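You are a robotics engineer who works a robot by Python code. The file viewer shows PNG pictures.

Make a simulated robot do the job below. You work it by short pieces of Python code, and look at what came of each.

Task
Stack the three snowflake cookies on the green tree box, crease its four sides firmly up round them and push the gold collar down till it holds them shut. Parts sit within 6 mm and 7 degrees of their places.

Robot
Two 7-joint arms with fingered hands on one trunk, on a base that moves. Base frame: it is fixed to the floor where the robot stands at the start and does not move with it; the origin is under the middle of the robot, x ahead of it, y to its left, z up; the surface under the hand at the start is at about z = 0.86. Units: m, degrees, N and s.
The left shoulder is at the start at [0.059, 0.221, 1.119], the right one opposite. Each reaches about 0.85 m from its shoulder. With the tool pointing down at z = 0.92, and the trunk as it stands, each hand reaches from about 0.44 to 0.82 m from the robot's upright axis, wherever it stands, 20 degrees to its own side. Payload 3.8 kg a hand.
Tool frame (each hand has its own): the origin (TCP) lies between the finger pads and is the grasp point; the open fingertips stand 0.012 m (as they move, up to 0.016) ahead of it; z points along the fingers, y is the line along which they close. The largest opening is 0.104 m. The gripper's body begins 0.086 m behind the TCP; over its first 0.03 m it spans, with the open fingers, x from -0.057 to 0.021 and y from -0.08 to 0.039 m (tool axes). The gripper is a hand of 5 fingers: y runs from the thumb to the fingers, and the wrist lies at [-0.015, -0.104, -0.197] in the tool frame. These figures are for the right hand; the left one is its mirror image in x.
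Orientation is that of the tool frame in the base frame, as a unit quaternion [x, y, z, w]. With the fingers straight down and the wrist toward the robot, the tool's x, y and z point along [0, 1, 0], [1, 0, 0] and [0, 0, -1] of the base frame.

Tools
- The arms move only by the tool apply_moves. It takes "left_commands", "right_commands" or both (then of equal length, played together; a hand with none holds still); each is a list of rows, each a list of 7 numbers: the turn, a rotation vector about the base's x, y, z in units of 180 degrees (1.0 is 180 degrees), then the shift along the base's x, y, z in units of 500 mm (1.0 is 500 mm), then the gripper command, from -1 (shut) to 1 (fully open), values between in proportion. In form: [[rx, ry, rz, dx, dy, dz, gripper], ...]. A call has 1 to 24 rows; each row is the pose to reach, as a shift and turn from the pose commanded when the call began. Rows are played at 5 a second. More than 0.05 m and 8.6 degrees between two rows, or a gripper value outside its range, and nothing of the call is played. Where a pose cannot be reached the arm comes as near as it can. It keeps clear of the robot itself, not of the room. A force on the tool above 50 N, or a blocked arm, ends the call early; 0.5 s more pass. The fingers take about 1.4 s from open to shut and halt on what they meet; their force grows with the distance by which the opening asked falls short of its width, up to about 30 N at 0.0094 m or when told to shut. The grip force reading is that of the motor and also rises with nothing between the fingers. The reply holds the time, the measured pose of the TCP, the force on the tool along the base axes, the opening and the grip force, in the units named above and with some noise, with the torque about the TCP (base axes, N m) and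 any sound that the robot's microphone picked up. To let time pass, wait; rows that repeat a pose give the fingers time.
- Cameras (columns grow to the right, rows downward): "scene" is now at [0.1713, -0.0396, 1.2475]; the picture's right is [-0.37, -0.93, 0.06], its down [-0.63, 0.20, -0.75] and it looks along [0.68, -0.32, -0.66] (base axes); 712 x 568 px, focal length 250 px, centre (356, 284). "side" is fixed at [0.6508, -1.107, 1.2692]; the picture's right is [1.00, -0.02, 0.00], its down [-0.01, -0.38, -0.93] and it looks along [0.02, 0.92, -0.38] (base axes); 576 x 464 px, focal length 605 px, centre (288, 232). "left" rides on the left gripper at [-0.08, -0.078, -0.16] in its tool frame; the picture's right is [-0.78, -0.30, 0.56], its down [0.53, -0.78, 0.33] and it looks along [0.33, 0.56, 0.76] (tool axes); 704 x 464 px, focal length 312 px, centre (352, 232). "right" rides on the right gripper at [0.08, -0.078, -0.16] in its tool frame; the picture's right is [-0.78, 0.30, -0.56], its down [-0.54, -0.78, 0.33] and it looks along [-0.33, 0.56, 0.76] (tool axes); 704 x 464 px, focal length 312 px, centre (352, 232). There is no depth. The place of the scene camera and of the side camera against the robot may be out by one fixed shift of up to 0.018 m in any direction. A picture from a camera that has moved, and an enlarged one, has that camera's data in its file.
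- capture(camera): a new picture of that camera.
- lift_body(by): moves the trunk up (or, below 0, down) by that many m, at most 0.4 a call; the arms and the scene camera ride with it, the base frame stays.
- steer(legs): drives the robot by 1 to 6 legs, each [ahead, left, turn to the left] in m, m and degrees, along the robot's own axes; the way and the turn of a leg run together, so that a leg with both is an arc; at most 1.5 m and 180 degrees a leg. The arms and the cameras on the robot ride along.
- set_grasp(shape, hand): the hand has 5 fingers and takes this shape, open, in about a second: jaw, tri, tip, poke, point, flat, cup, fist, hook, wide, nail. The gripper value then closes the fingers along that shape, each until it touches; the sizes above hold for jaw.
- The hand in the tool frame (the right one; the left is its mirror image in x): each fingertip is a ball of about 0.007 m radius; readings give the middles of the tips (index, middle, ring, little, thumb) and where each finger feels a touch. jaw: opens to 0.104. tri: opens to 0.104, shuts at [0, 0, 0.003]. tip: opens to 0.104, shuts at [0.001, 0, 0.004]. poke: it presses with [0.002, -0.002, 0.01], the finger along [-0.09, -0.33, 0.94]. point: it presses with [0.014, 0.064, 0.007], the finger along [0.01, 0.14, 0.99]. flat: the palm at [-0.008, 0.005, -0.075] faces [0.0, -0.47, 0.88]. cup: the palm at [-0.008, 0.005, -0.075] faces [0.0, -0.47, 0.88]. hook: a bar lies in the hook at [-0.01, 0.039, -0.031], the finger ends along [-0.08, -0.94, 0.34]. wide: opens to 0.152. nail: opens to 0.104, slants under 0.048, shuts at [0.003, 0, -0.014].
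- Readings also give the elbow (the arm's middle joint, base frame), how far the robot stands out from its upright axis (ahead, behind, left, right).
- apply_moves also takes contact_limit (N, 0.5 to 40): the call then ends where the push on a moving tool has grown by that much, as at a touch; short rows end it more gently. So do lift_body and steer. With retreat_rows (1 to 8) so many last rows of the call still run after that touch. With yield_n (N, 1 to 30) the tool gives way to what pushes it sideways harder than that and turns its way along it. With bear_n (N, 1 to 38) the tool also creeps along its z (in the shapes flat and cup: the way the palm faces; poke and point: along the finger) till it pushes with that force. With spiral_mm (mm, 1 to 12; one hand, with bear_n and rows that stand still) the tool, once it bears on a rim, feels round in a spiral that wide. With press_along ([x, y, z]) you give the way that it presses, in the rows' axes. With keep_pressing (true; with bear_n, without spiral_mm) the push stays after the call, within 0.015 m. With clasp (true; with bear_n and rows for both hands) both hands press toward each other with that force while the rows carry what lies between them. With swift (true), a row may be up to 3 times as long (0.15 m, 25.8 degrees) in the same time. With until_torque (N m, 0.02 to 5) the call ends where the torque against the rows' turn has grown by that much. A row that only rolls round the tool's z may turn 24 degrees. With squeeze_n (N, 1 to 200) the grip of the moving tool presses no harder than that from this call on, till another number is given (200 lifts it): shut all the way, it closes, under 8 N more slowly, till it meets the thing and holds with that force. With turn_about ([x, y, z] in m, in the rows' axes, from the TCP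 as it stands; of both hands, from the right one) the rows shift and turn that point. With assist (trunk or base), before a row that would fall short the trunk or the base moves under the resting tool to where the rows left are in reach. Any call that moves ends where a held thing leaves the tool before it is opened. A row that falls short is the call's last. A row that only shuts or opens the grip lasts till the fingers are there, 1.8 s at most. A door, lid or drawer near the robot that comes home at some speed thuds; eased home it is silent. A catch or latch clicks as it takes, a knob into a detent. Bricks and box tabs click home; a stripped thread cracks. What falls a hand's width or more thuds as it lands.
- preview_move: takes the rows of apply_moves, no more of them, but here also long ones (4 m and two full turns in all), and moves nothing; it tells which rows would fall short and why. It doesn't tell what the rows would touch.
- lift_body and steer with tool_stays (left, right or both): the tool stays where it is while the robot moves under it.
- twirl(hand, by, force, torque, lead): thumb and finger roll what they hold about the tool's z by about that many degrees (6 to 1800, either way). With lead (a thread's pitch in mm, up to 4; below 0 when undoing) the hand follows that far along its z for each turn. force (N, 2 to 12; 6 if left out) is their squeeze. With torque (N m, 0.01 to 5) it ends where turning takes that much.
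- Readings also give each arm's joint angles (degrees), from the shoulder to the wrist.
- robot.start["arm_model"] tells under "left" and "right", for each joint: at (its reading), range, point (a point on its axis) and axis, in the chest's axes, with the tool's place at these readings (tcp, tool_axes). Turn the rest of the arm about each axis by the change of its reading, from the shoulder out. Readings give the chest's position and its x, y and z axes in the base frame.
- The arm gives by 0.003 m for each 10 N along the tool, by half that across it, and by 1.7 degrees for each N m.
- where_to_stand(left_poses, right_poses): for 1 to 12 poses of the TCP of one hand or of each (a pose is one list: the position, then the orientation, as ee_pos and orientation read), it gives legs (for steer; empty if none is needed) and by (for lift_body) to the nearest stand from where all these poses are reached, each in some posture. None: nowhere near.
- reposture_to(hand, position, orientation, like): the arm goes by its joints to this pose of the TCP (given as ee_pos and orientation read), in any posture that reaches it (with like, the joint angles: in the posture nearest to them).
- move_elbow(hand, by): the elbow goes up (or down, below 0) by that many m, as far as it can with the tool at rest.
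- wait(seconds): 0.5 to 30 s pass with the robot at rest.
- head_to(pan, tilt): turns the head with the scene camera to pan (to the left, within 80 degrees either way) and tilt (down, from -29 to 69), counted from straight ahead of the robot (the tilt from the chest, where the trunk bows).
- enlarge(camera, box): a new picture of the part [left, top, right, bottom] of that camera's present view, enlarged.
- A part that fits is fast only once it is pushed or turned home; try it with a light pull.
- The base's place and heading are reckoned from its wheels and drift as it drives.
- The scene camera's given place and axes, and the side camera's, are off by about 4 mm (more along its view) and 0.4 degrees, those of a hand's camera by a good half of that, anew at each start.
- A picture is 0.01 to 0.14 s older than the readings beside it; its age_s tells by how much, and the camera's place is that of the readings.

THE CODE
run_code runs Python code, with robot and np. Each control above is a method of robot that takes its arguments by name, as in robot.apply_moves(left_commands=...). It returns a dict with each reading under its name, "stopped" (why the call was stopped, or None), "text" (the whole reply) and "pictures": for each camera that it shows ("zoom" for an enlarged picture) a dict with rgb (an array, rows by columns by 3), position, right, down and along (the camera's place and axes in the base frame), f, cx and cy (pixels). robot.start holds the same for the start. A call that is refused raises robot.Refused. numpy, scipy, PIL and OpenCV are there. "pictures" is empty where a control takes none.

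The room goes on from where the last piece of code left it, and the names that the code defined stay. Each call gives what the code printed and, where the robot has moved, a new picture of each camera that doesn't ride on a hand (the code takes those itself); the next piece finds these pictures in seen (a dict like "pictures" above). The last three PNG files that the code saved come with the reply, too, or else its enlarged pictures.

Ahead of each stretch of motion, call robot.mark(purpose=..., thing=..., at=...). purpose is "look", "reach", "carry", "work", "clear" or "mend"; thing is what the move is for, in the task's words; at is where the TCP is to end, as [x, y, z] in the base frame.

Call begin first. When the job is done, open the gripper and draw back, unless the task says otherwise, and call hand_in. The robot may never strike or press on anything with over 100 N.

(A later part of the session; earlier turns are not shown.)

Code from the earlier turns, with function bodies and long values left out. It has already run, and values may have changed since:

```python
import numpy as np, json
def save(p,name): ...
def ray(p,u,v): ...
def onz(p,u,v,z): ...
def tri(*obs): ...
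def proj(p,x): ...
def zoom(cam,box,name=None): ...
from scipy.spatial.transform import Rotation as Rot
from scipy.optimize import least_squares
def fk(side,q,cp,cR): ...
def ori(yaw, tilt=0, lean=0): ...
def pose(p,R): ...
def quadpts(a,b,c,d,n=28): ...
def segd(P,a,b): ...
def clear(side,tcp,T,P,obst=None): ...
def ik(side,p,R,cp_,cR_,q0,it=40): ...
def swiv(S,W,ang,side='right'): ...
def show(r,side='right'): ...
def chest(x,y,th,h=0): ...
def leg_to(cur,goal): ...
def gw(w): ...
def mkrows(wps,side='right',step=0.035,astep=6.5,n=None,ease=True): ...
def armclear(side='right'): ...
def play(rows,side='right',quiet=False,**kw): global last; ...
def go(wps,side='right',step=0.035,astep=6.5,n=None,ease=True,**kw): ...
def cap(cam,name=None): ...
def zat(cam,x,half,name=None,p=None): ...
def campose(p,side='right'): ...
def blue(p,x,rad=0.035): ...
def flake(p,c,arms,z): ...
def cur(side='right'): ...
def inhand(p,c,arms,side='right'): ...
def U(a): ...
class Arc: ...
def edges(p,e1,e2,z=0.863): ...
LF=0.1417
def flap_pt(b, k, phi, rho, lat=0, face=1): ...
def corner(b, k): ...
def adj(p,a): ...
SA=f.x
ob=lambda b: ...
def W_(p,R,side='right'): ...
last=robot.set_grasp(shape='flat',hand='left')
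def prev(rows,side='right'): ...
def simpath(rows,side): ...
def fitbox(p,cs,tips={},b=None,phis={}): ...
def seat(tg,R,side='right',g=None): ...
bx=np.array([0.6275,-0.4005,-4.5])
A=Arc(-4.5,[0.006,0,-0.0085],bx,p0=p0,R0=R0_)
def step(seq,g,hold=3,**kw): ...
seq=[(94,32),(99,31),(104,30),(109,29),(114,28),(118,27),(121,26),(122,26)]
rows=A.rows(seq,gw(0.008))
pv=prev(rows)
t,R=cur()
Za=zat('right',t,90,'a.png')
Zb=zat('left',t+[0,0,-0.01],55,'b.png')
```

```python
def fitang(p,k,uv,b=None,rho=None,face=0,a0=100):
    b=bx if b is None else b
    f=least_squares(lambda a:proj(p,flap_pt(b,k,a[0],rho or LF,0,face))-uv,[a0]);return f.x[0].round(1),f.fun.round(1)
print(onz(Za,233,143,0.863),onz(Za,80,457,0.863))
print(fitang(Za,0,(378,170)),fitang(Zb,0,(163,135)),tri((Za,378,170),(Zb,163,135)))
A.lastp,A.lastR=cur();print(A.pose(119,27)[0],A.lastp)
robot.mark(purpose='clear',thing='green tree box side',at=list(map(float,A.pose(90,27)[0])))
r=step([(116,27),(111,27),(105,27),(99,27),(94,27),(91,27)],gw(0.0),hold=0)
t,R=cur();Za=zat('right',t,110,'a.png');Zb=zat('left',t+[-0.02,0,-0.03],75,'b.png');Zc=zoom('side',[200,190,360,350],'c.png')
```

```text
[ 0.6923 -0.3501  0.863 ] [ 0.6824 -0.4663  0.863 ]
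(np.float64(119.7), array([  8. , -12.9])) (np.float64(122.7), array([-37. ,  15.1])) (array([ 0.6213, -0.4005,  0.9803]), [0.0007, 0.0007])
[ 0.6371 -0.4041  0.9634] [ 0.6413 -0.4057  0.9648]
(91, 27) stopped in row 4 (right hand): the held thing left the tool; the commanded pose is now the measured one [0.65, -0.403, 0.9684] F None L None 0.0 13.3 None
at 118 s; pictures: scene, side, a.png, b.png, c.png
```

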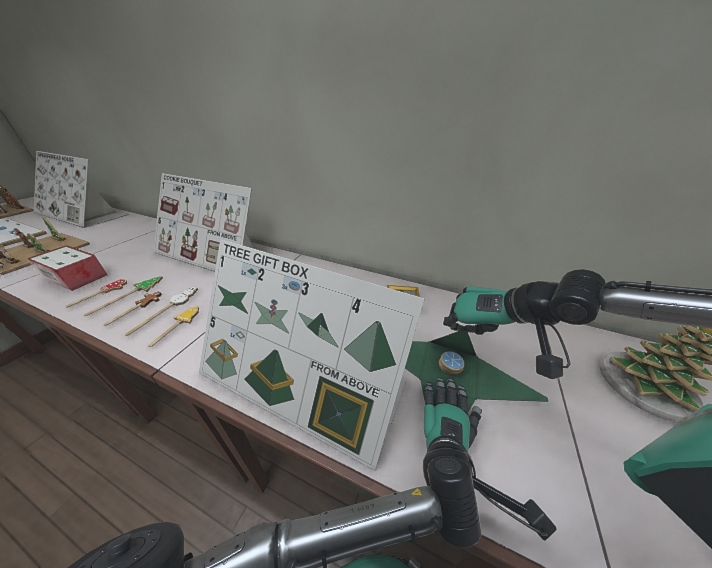

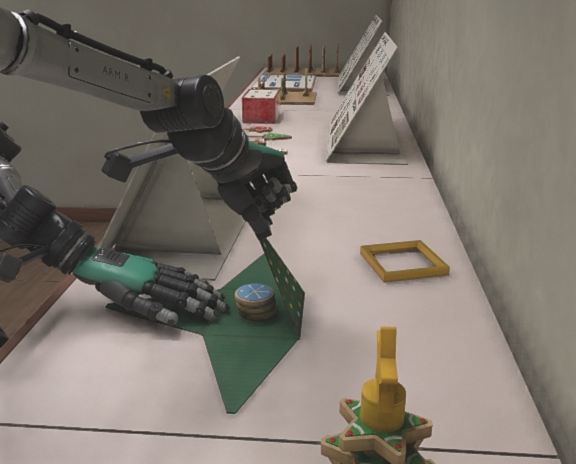

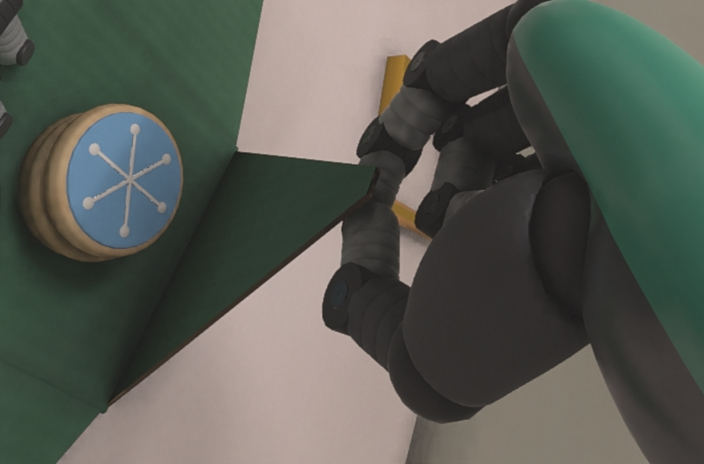

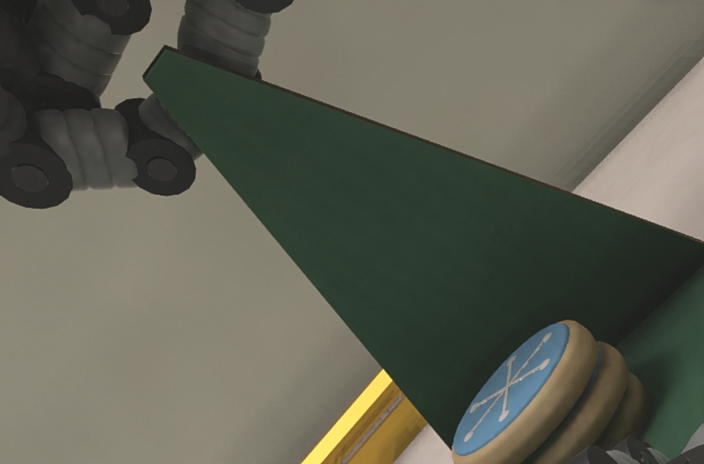

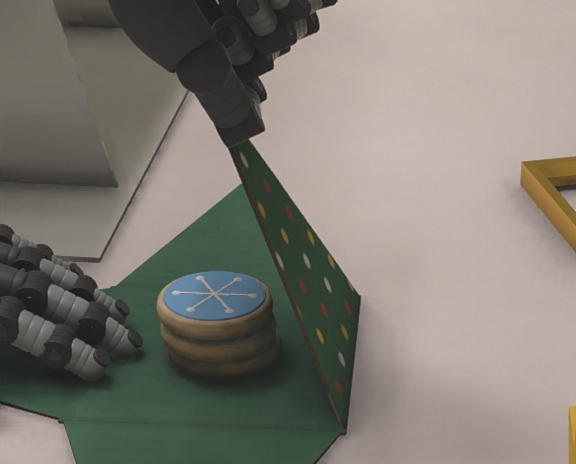

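```python
bx=np.array([0.6290,-0.4030,-4.8]);A.lastp,A.lastR=cur()
r=step([(109,27),(104,27),(99,27),(94,27),(91,27)],-1.0,hold=0)
t,R=cur();Za=zat('right',t,110,'a.png');Zb=zat('left',t+[-0.02,0,-0.03],75,'b.png');Zc=zoom('side',[200,190,360,350],'c.png')
```

```text
(91, 27) None [0.6962, -0.4096, 0.9796] F None L None 0.0 12.7 None
at 120 s; pictures: scene, side, a.png, b.png, c.png
```

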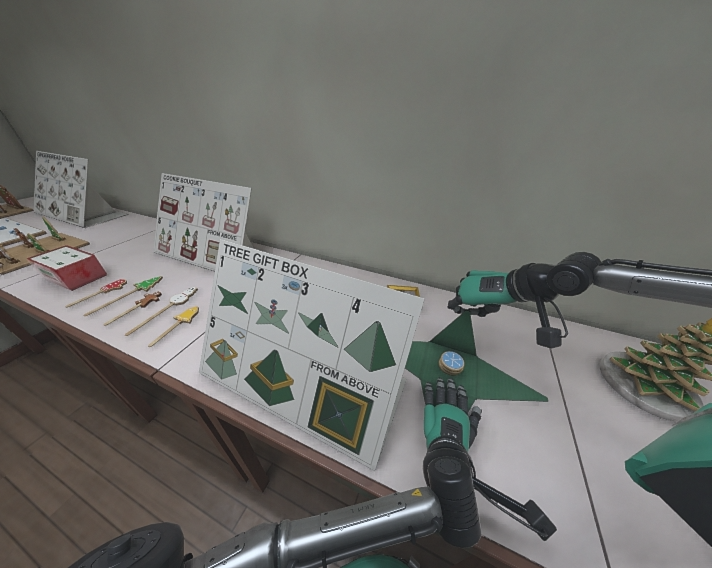

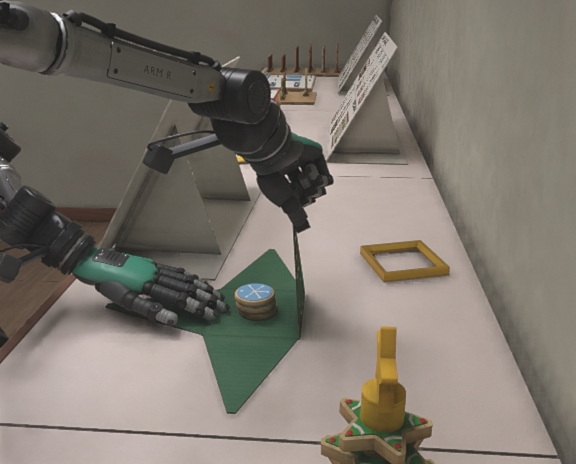

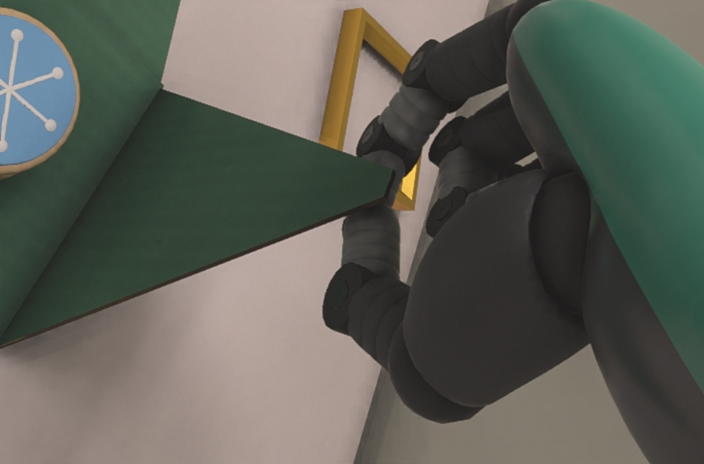

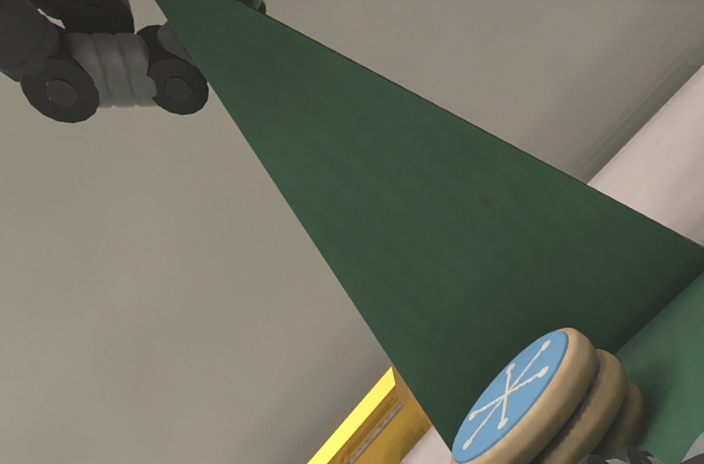

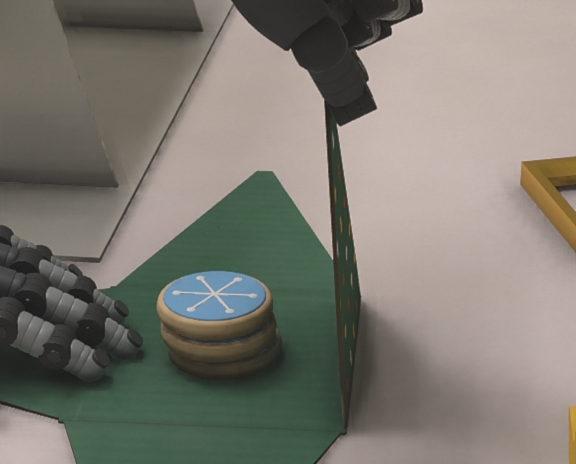

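```python
LF=0.138
print(fitang(Za,0,(390,186)))
r=step([(87,27),(82,27),(77,27),(73,27),(71,27)],-1.0,hold=0)
t,R=cur();Za=zat('right',t,110,'a.png');Zc=zoom('side',[220,190,380,350],'c.png')
```

```text
(np.float64(95.3), array([-3.5,  3.1]))
(71, 27) None [0.7367, -0.4134, 0.9732] F None L None 0.0 13.0 None
at 122 s; pictures: scene, side, a.png, c.png
```

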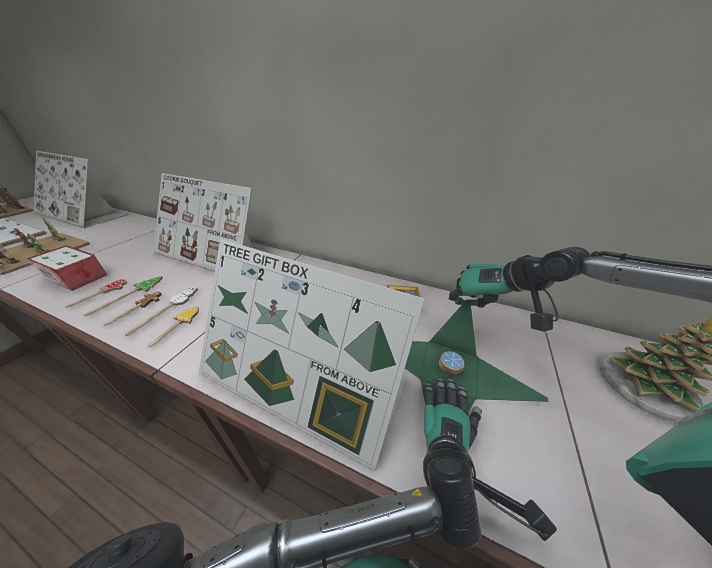

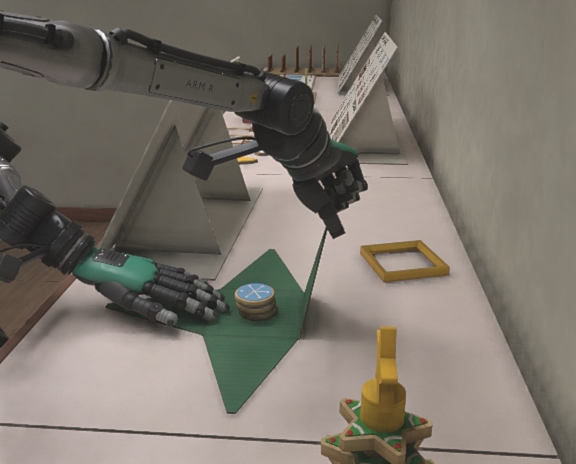

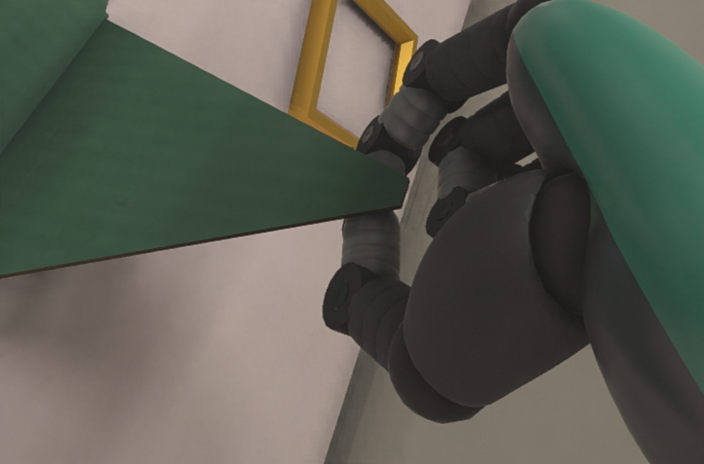

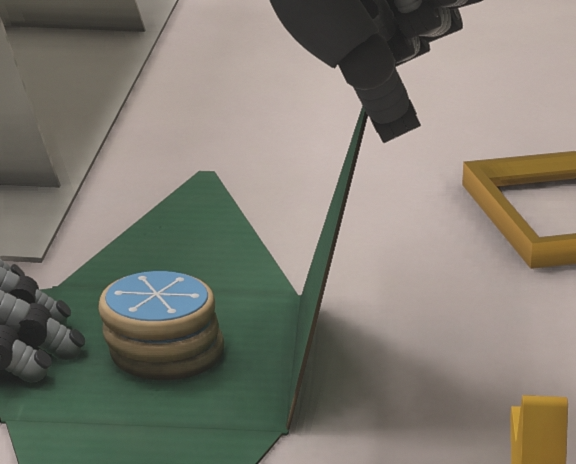

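```python
print(fitang(Za,0,(405,193),a0=75))
r=step([(67,24),(62,21),(58,18),(56,17)],-1.0,hold=0)
t,R=cur();Za=zat('right',t,110,'a.png');Zc=zoom('side',[240,190,400,350],'c.png')
```

```text
(np.float64(77.2), array([-4.1,  1.5]))
(56, 17) None [0.7628, -0.4145, 0.9557] F None L None 0.0 13.0 None
at 123 s; pictures: scene, side, a.png, c.png
```

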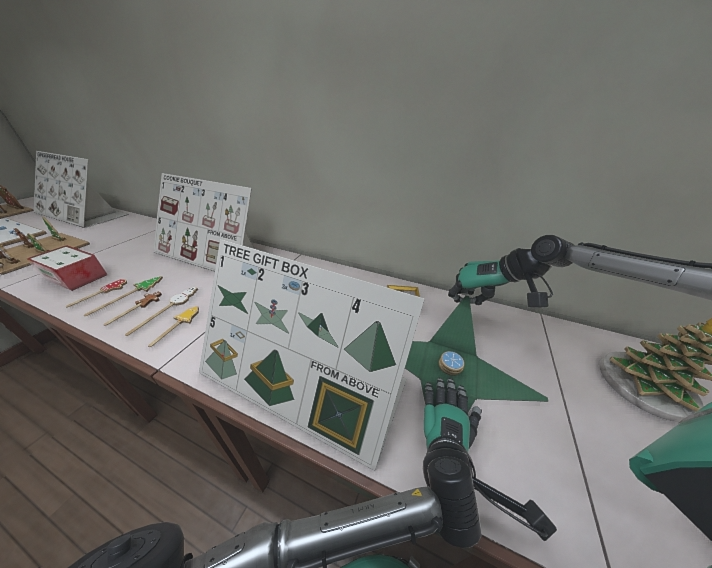

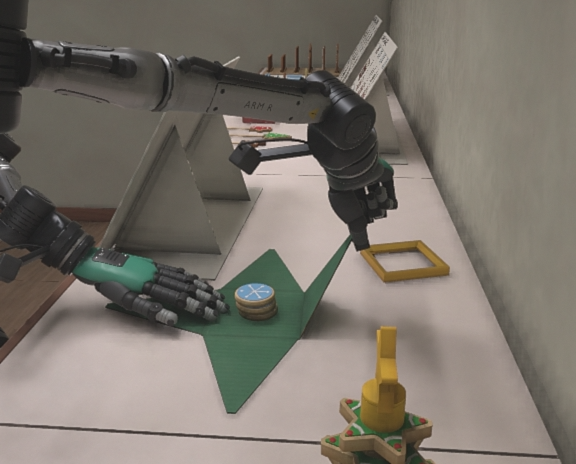

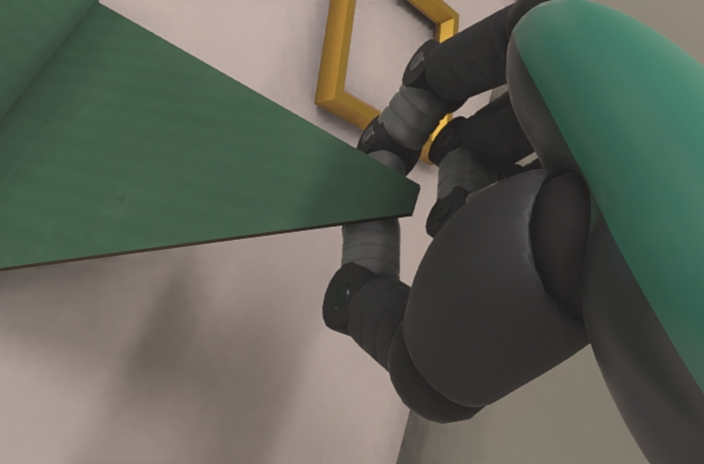

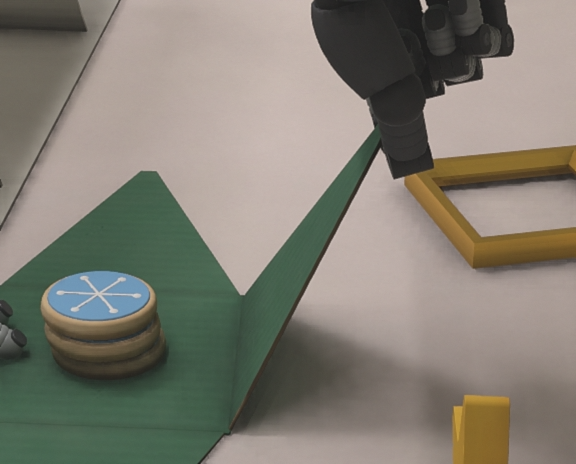

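```python
a,e=fitang(Za,0,(415,199),a0=65);print(a,e)
def gap(k,a,side='right'):
    t,R=cur(side);u=U(bx[2]+90*k);f=np.radians(a);n=u*np.sin(f)-np.array([0,0,np.cos(f)]);H=flap_pt(bx,k,0,0,0,0)
    return [round(float((t+R@np.array(last[side+'_fingertips'][i])-H)@n),4) for i in (0,4)]
print(gap(0,a))
# same gap for the earlier, surely touching, states
for p_,psi,a_ in (([0.6962,-0.4096,0.9796],27,95.3),([0.7367,-0.4134,0.9732],27,77.2),([0.6417,-0.4049,0.9645],27,119.2)):
    R=A.pose(90,psi)[1];u=U(bx[2]);f=np.radians(a_);n=u*np.sin(f)-np.array([0,0,np.cos(f)]);print(a_,(np.array(p_)+R@np.array(last['right_fingertips'][0])-flap_pt(bx,0,0,0,0,0))@n)
print(last['right_fingertips'])
Zb=zoom('side',[325,205,385,265],'b.png')
```

```text
61.6 [-2.3  0.4]
[0.0099, 0.0102]
95.3 0.010157456864665963
77.2 0.011012596744528085
119.2 0.005973324372945839
[[0.0044, 0.0048, -0.0142], [-0.0071, -0.0036, -0.0596], [-0.0249, -0.0045, -0.0661], [-0.0381, -0.0055, -0.0711], [0.0025, -0.0046, -0.0158]]
at 123 s; pictures: b.png
```

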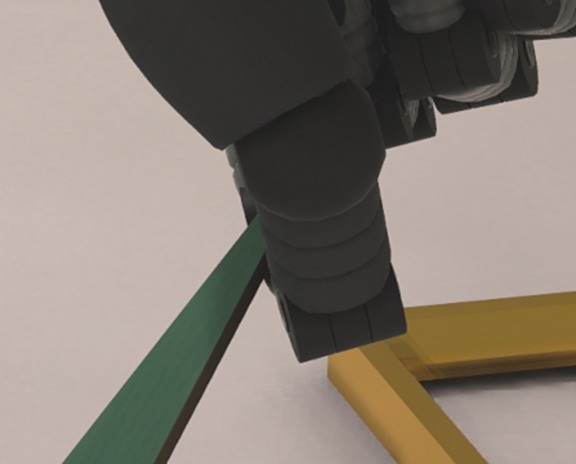

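```python
seq=[(61,19),(68,22),(76,25),(85,27),(94,27),(103,27),(110,27),(115,27),(118,27)]
robot.mark(purpose='work',thing='green tree box side',at=list(map(float,A.pose(126,27)[0])))
r=step(seq,-1.0,hold=0)
r=step([(120,27),(122,27),(124,27),(125,27)],-1.0,hold=0,contact_limit=3)
t,R=cur();Za=zat('right',t,110,'a.png');Zc=zoom('side',[200,200,340,350],'c.png')
for i in range(3):
    last=robot.wait(seconds=3);print(last['right_contact_force'],last.get('right_mean force'),last['left_contact_force'],last.get('right_touch'))
```

```text
(118, 27) None [0.6427, -0.405, 0.967] F None L None 0.0 13.4 None
(125, 27) None [0.6284, -0.4042, 0.9573] F None L None 0.0 13.0 None
[-0.3, 0.2, 0.2] [0.27, 0.1, 0.28] [1.0, 1.3, 11.6] None
[-0.3, -0.6, 0.8] [0.17, 0.19, 0.22] [-0.7, 0.5, 11.0] None
[-0.1, -0.1, 0.2] [0.28, 0.03, 0.24] [0.1, 0.6, 10.8] None
at 135 s; pictures: scene, side, a.png, c.png
```

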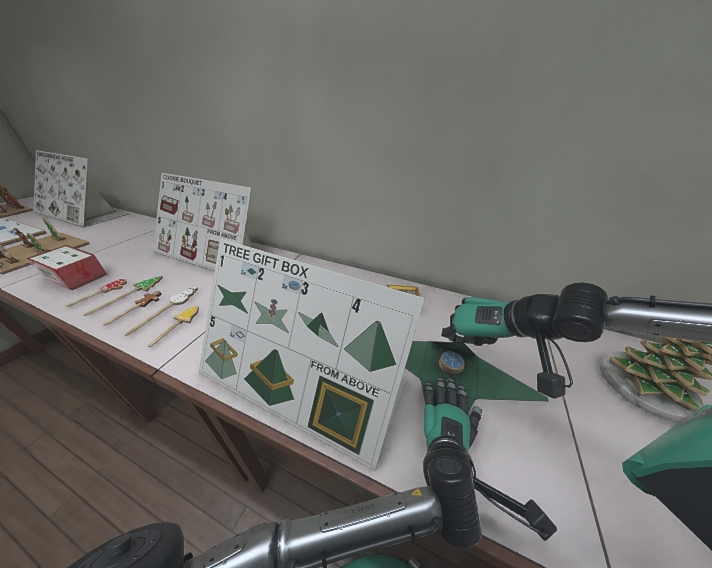

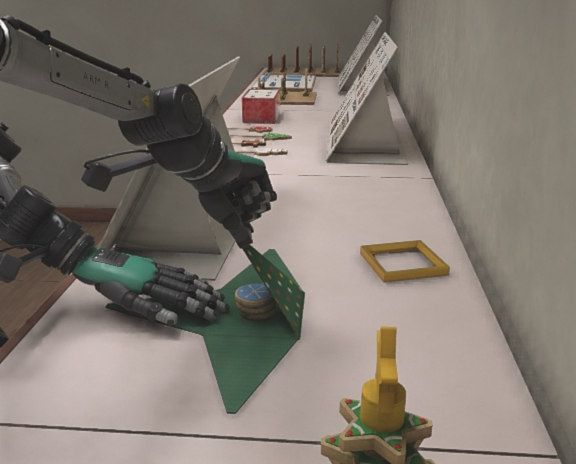

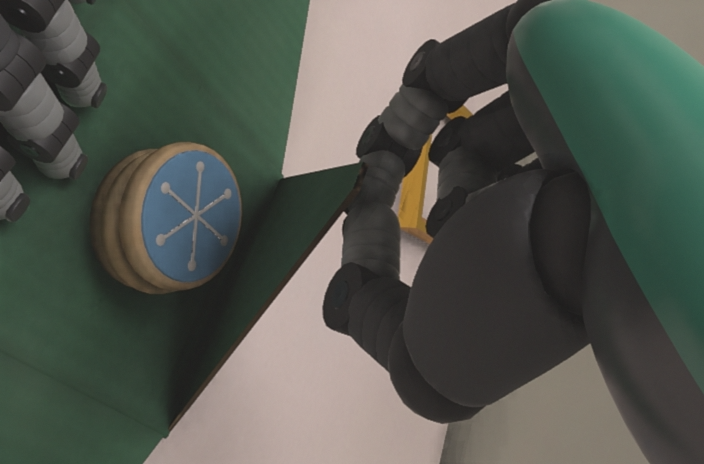

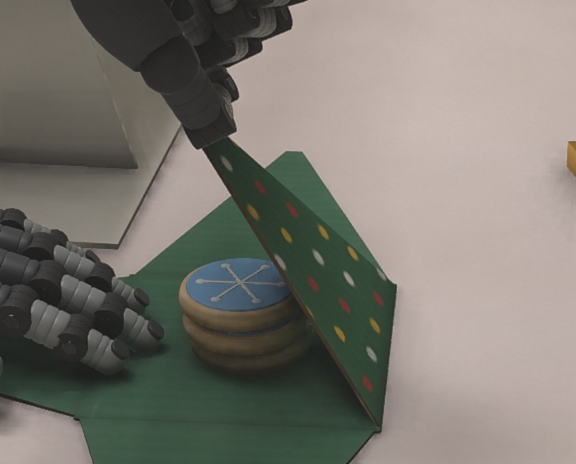

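```python
a,e=fitang(Za,0,(355,186),a0=125);print(a,e,gap(0,a))
ih=inhand(Za,(196,213),[(223,240),(228,194),(200,166),(165,188),(161,240),(192,266)]);t,R=campose(Za);ck=t+R@ih[0];print(ck,ih[1:])
u=U(bx[2]);H=flap_pt(bx,0,0,0,0,0);d=(H-ck)@u-0.0235;print('touch angle',180-np.degrees(np.arctan2(0.8925-0.862,d)),d)
Zb=zoom('side',[235,260,315,345],'b.png')
Zl=cap('left','a.png')
```

```text
127.3 [ 1.3 -2.5] [0.009, 0.0112]
[ 0.6254 -0.4012  0.8949] (array([ 0.6644, 27.5328]), np.float64(54.835897493175736), np.float64(3.6642525805555275))
touch angle 141.9916897180784 0.03902655092287343
at 135 s; pictures: b.png, a.png
```

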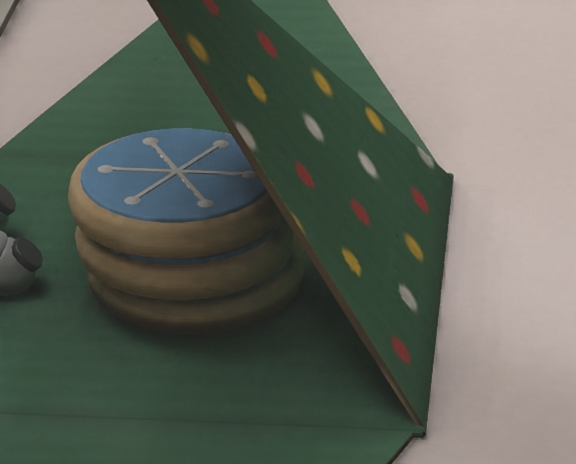

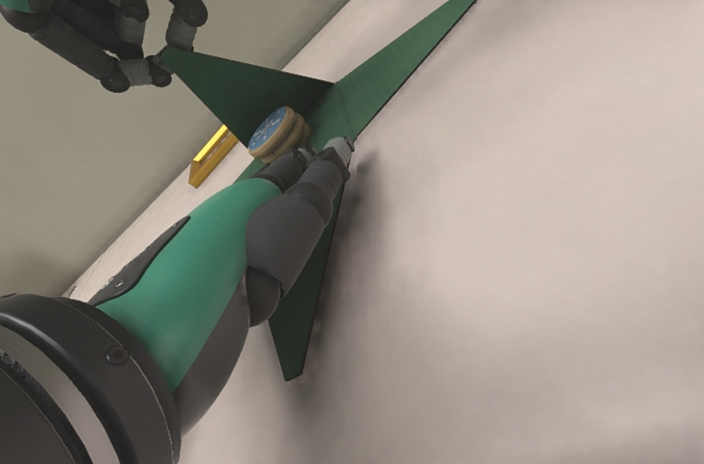

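```python
r=step([(126.5,27),(128,27),(129.5,27),(131,27),(132.5,27),(134,27),(135,27)],-1.0,hold=0,contact_limit=2.5)
t,R=cur();Za=zat('right',t,110,'a.png');Zb=zoom('side',[205,230,325,345],'b.png')
last=robot.wait(seconds=2);print(last['right_contact_force'],last.get('right_mean force'),last.get('right_touch'))
print(last['text'][-400:])
```

```text
(135, 27) None [0.6127, -0.4013, 0.9422] F None L None 0.0 13.4 None
[-0.7, 0.1, -0.5] [0.12, -0.02, 0.13] None
ht_joint angles: [60.7, 111.4, -83.7, 136.0, 57.6, -21.8, -10.7]
right_elbow: [0.3841, -0.7581, 1.2721]
trunk travel left (down, up): [-0.299, 0.157]
robot x, y, heading: [0.0953, -0.343, 39.1]
stands out: [0.396, 0.367, 0.355, 0.567]
chest position: [0.0883, -0.3516, 1.2261]
chest axes: [[0.7766, 0.6265, -0.0662], [-0.6279, 0.7783, -0.0007], [0.0511, 0.0421, 0.9978]]
head pan, tilt: [-21.9, 32.3]
at 139 s; pictures: scene, side, a.png, b.png
```

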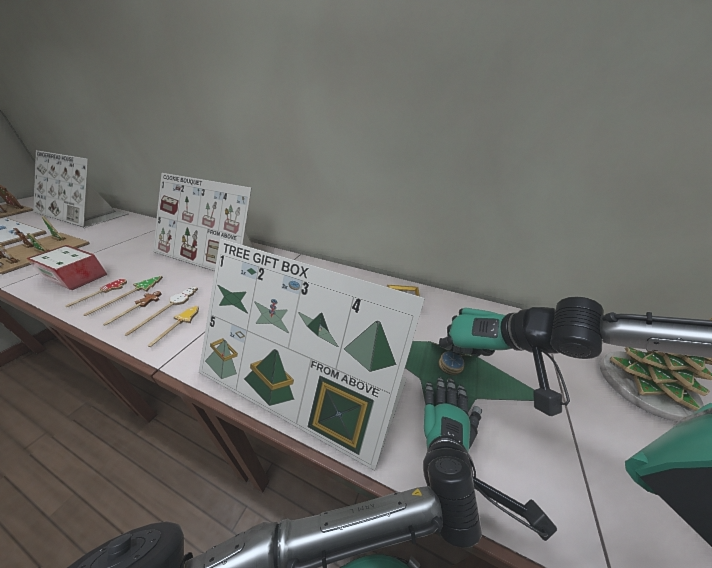

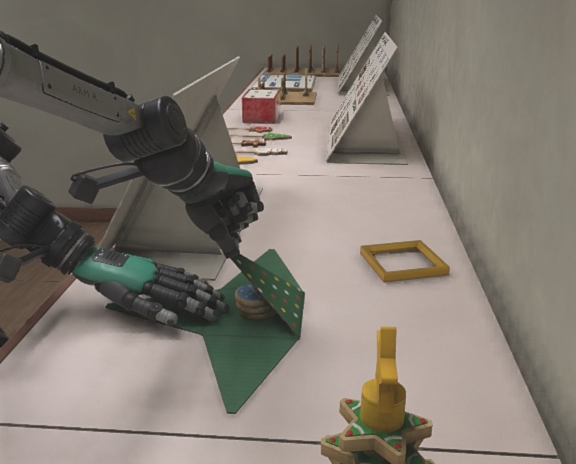

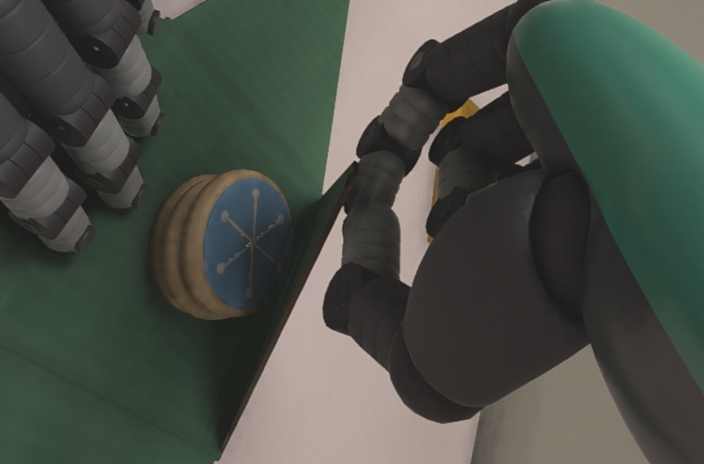

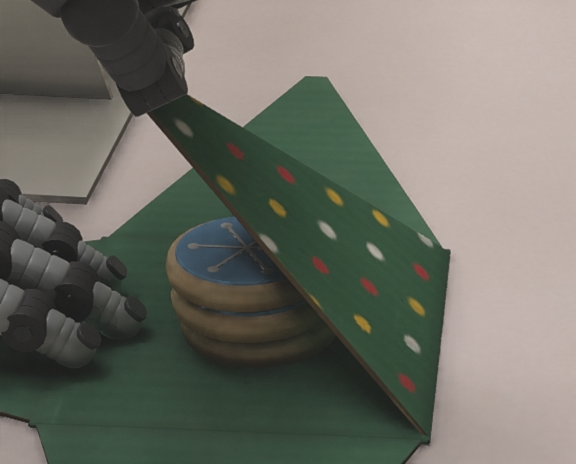

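```python
robot.mark(purpose='clear',thing='green tree box side',at=list(map(float,A.pose(40,12)[0])))
r=step([(131,27),(124,27),(115,27),(105,27),(95,27),(85,26),(75,24),(66,21),(58,18),(51,16),(45,14),(42,13)],-1.0,hold=0)
t,R=cur();Za=zat('right',t,150,'a.png');Zc=zoom('side',[220,190,400,350],'c.png')
```

```text
(42, 13) None [0.7856, -0.4163, 0.9372] F None L None 0.0 13.1 None
at 142 s; pictures: scene, side, a.png, c.png
```

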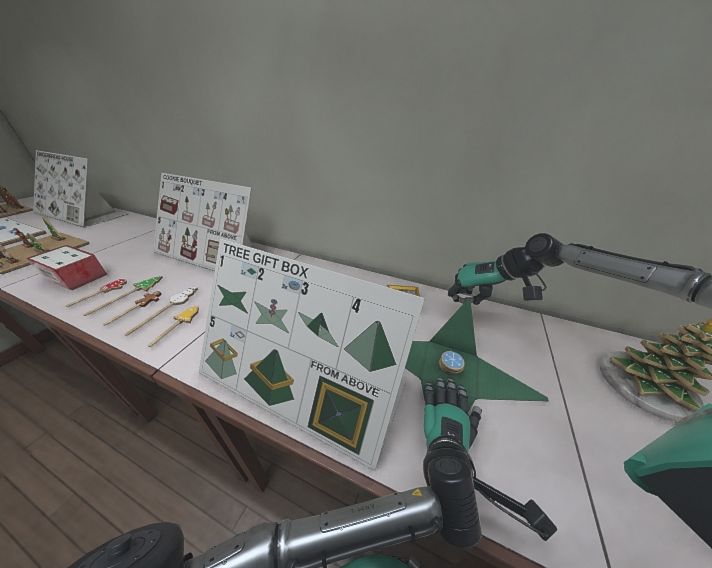

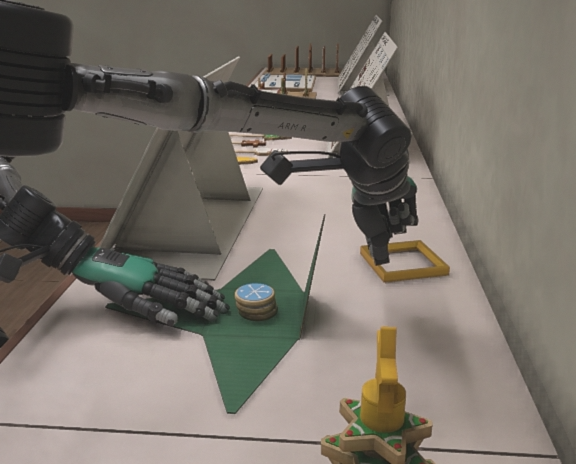

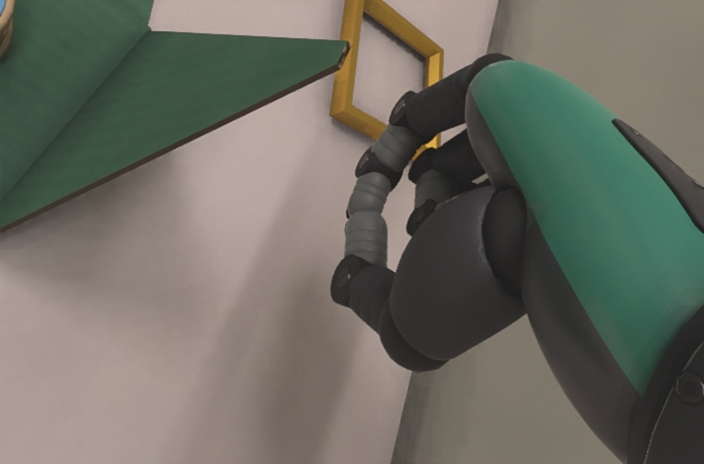

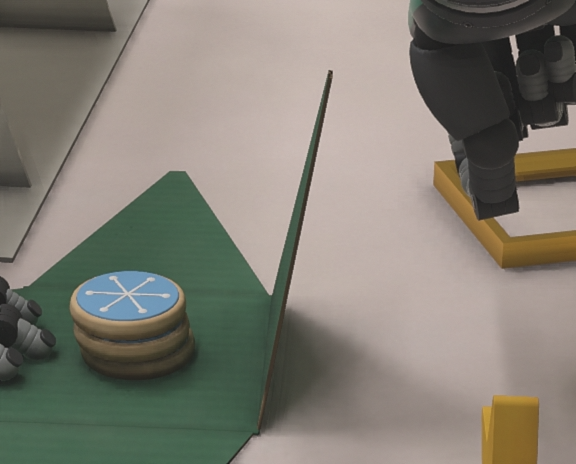

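```python
print('rest',fitang(Za,0,(343,55),a0=80),fitang(adj(Zc,SA+np.array([0,-0.004,0,0,0,0])),0,(330,72),a0=80))
robot.mark(purpose='work',thing='green tree box side',at=list(map(float,A.pose(135,27)[0])))
r=step([(48,15),(57,18),(66,21),(74,24),(82,26),(91,27),(100,27),(109,27),(117,27),(124,27),(129,27),(133,27),(135,27)],-1.0,hold=0)
t,R=cur();Za=zat('right',t,110,'a.png')
for i in range(2):
    last=robot.wait(seconds=12);print(last.get('right_mean force'))
robot.mark(purpose='clear',thing='green tree box side',at=list(map(float,A.pose(66,22)[0])))
r=step([(131,27),(124,27),(115,27),(105,27),(95,27),(85,26),(76,24),(69,23),(66,22)],-1.0,hold=0)
t,R=cur();Zb=zat('right',t,150,'b.png');Zc=zoom('side',[220,190,400,350],'c.png')
```

```text
rest (np.float64(78.8), array([ 1. , -0.7])) (np.float64(80.1), array([-1.1,  5.9]))
(135, 27) None [0.6117, -0.4017, 0.9434] F None L None 0.0 12.8 None
[0.17, 0.03, 0.26]
[0.22, 0.02, 0.28]
(66, 22) None [0.7449, -0.4135, 0.9679] F None L None 0.0 13.0 None
at 171 s; pictures: scene, side, a.png, b.png, c.png
```

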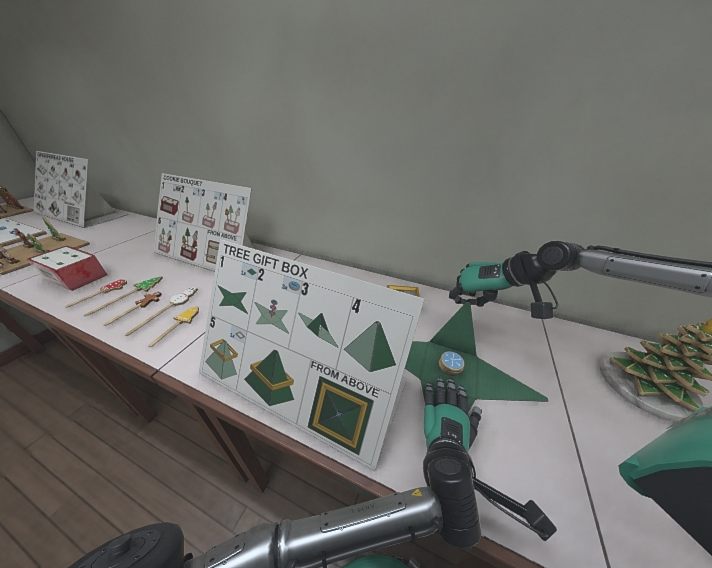

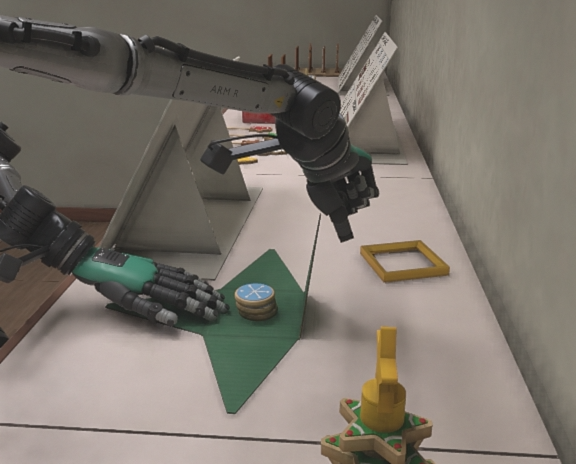

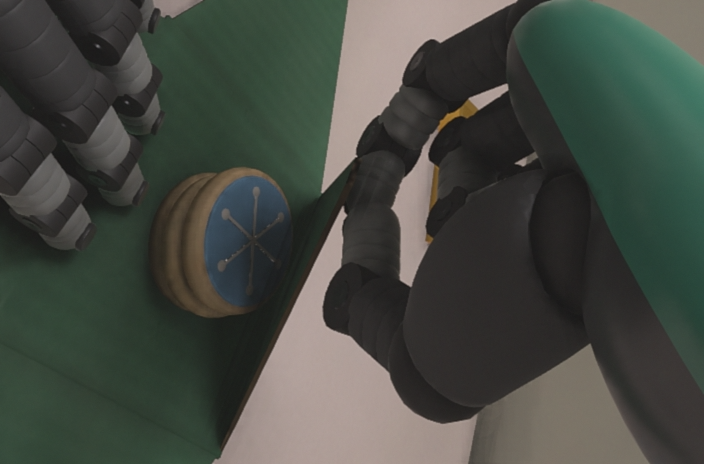

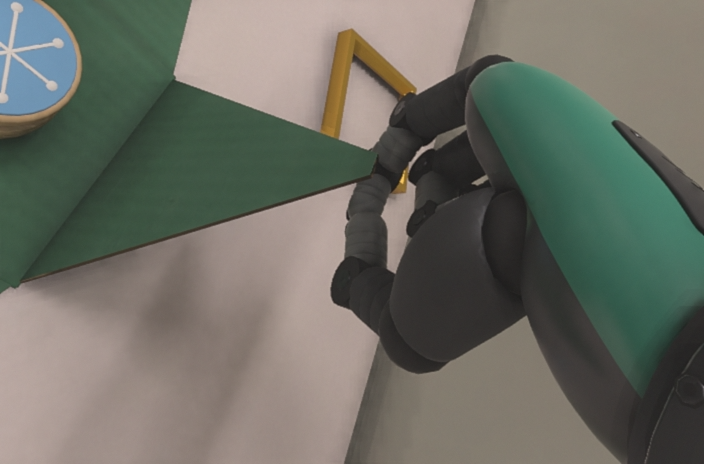

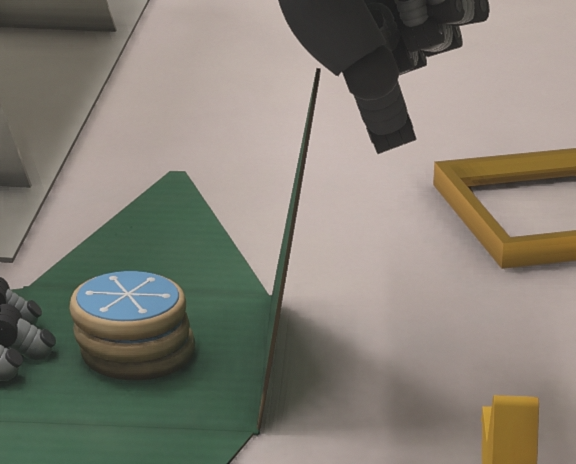

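```python
print('rest',fitang(Zb,0,(375,162),a0=80))
def push_pose(k,phi,rho,R,c,off=0.010,lat=0,b=None):
    b=bx if b is None else b
    return flap_pt(b,k,phi,rho,lat,-off/0.001)-R@np.array(c),R
def rows_from(poses,g,side='right'):
    p0,R0_=cur(side);return [[*(Rot.from_matrix(R@R0_.T).as_rotvec()/np.pi),*((p-p0)/.5),g] for p,R in poses]
cn=[0.0035,0,-0.015];yw=bx[2]+90
seq=[(78,0.12,-22),(86,0.12,-22),(95,0.12,-21),(104,0.12,-19),(113,0.118,-16),(121,0.114,-13),(127,0.106,-10),(131,0.092,-6),(132,0.075,-3),(132,0.058,0),(132,0.043,0),(131,0.031,0),(130,0.023,0),(128,0.018,0)]
rows=rows_from([push_pose(0,a,ro,ori(yw,tl),cn) for a,ro,tl in seq],-1.0);print(prev(rows))
robot.mark(purpose='work',thing='green tree box side',at=list(map(float,push_pose(0,138,0.018,ori(yw),cn)[0])))
r=play(rows)
Za=zat('right',cur()[0],130,'a.png');Zb=zoom('side',[205,215,345,355],'b.png')
```

```text
rest (np.float64(81.7), array([-5.2,  3.2]))
every row is in reach
right fingertips at the last pose, as now bent (base frame): [[0.683, -0.402, 0.881], [0.696, -0.41, 0.926], [0.713, -0.412, 0.933], [0.725, -0.414, 0.938], [0.685, -0.411, 0.883]]
stopped None; t 174.2; right_ee_pos [0.6896, -0.4047, 0.8663]; right_orientation [0.043, 0.999, -0.001, 0.002]; right_contact_force [1.5, -0.8, 1.6]; right_wrist_torque [0.01, 0.0, -0.02]; right_gripper_width 0.0; right_gripper_force 12.9; right_joint angles [52.8, 87.6, -74.5, 93.9, 122.1, -40.4, -62.0]; right_elbow [0.4695, -0.701, 1.2059]; 
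  extra {'left_still pressing with': 12, 'left_touch': [None, [0.0101, 0.1056, -0.0156], None, None, None], "right joints allow a turn about the tool's z of": [20.0, -140.0]} clear {'up': 0.266, 'fore': 0.22, 'hand': 0.153, 'cam': 0.179, 'elbow': 0.325}
at 174 s; pictures: scene, side, a.png, b.png
```

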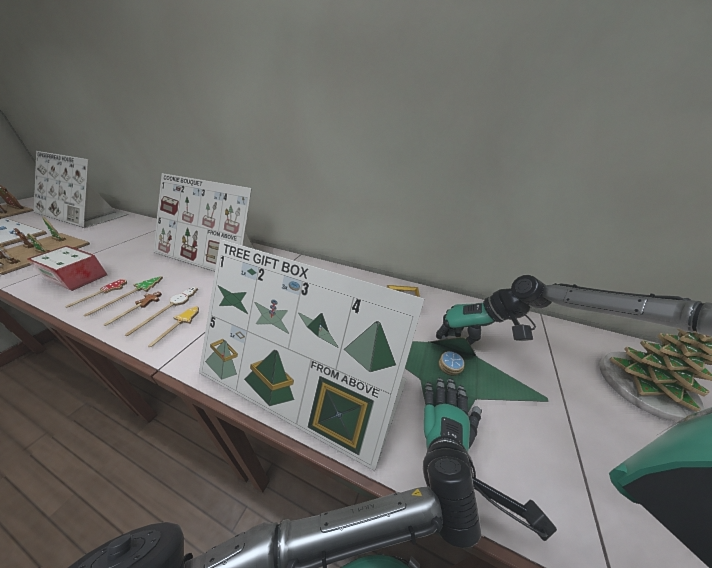

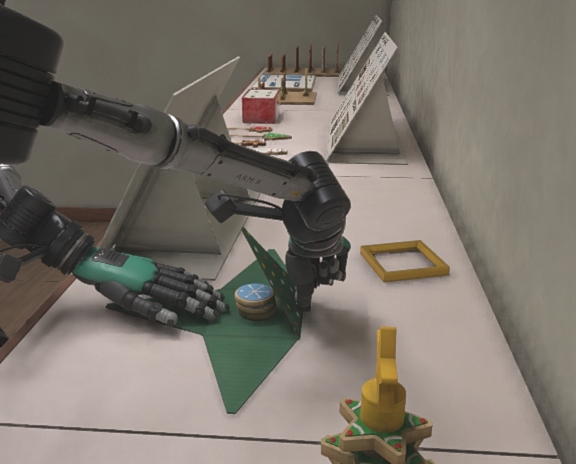

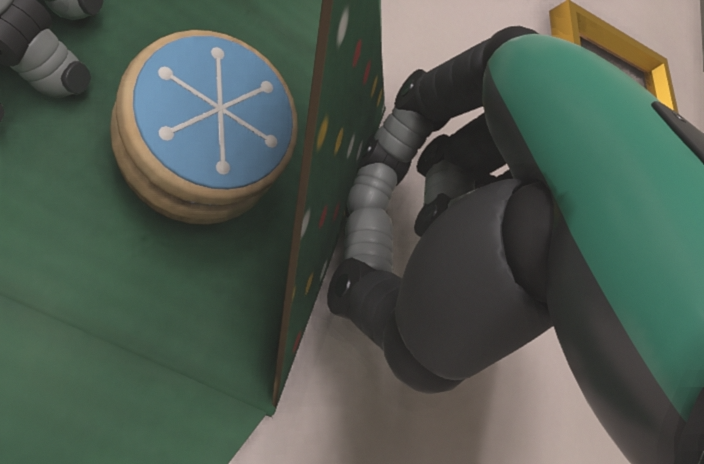

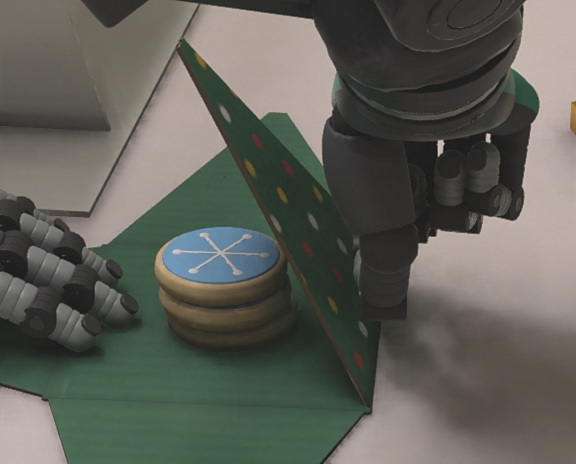

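```python
u=U(bx[2]);pa=-u*0.62+np.array([0,0,-0.78])
r=play([[0,0,0,0,0,0,-1.0]]*14,bear_n=7,press_along=[float(v) for v in pa])
Za=zat('right',cur()[0],130,'a.png');Zb=zoom('side',[205,215,345,355],'b.png')
```

```text
stopped None; t 177.1; right_ee_pos [0.6888, -0.4046, 0.864]; right_orientation [0.044, 0.999, 0.0, 0.002]; right_contact_force [4.0, -0.4, 5.2]; right_wrist_torque [0.07, 0.03, 0.0]; right_gripper_width 0.0; right_gripper_force 13.3; right_joint angles [52.4, 87.9, -74.7, 94.6, 122.2, -39.4, -62.0]; right_elbow [0.468, -0.7006, 1.206]; 
  extra {'left_mean force': [-0.33, 0.24, 12.05], 'left_still pressing with': 12, 'left_touch': [None, [0.0111, 0.1047, -0.0157], None, None, None], 'right_mean force': [3.23, 0.13, 4.41], "right joints allow a turn about the tool's z of": [20.0, -140.0]} clear {'up': 0.266, 'fore': 0.219, 'hand': 0.149, 'cam': 0.178, 'elbow': 0.326}
at 177 s; pictures: scene, side, a.png, b.png
```

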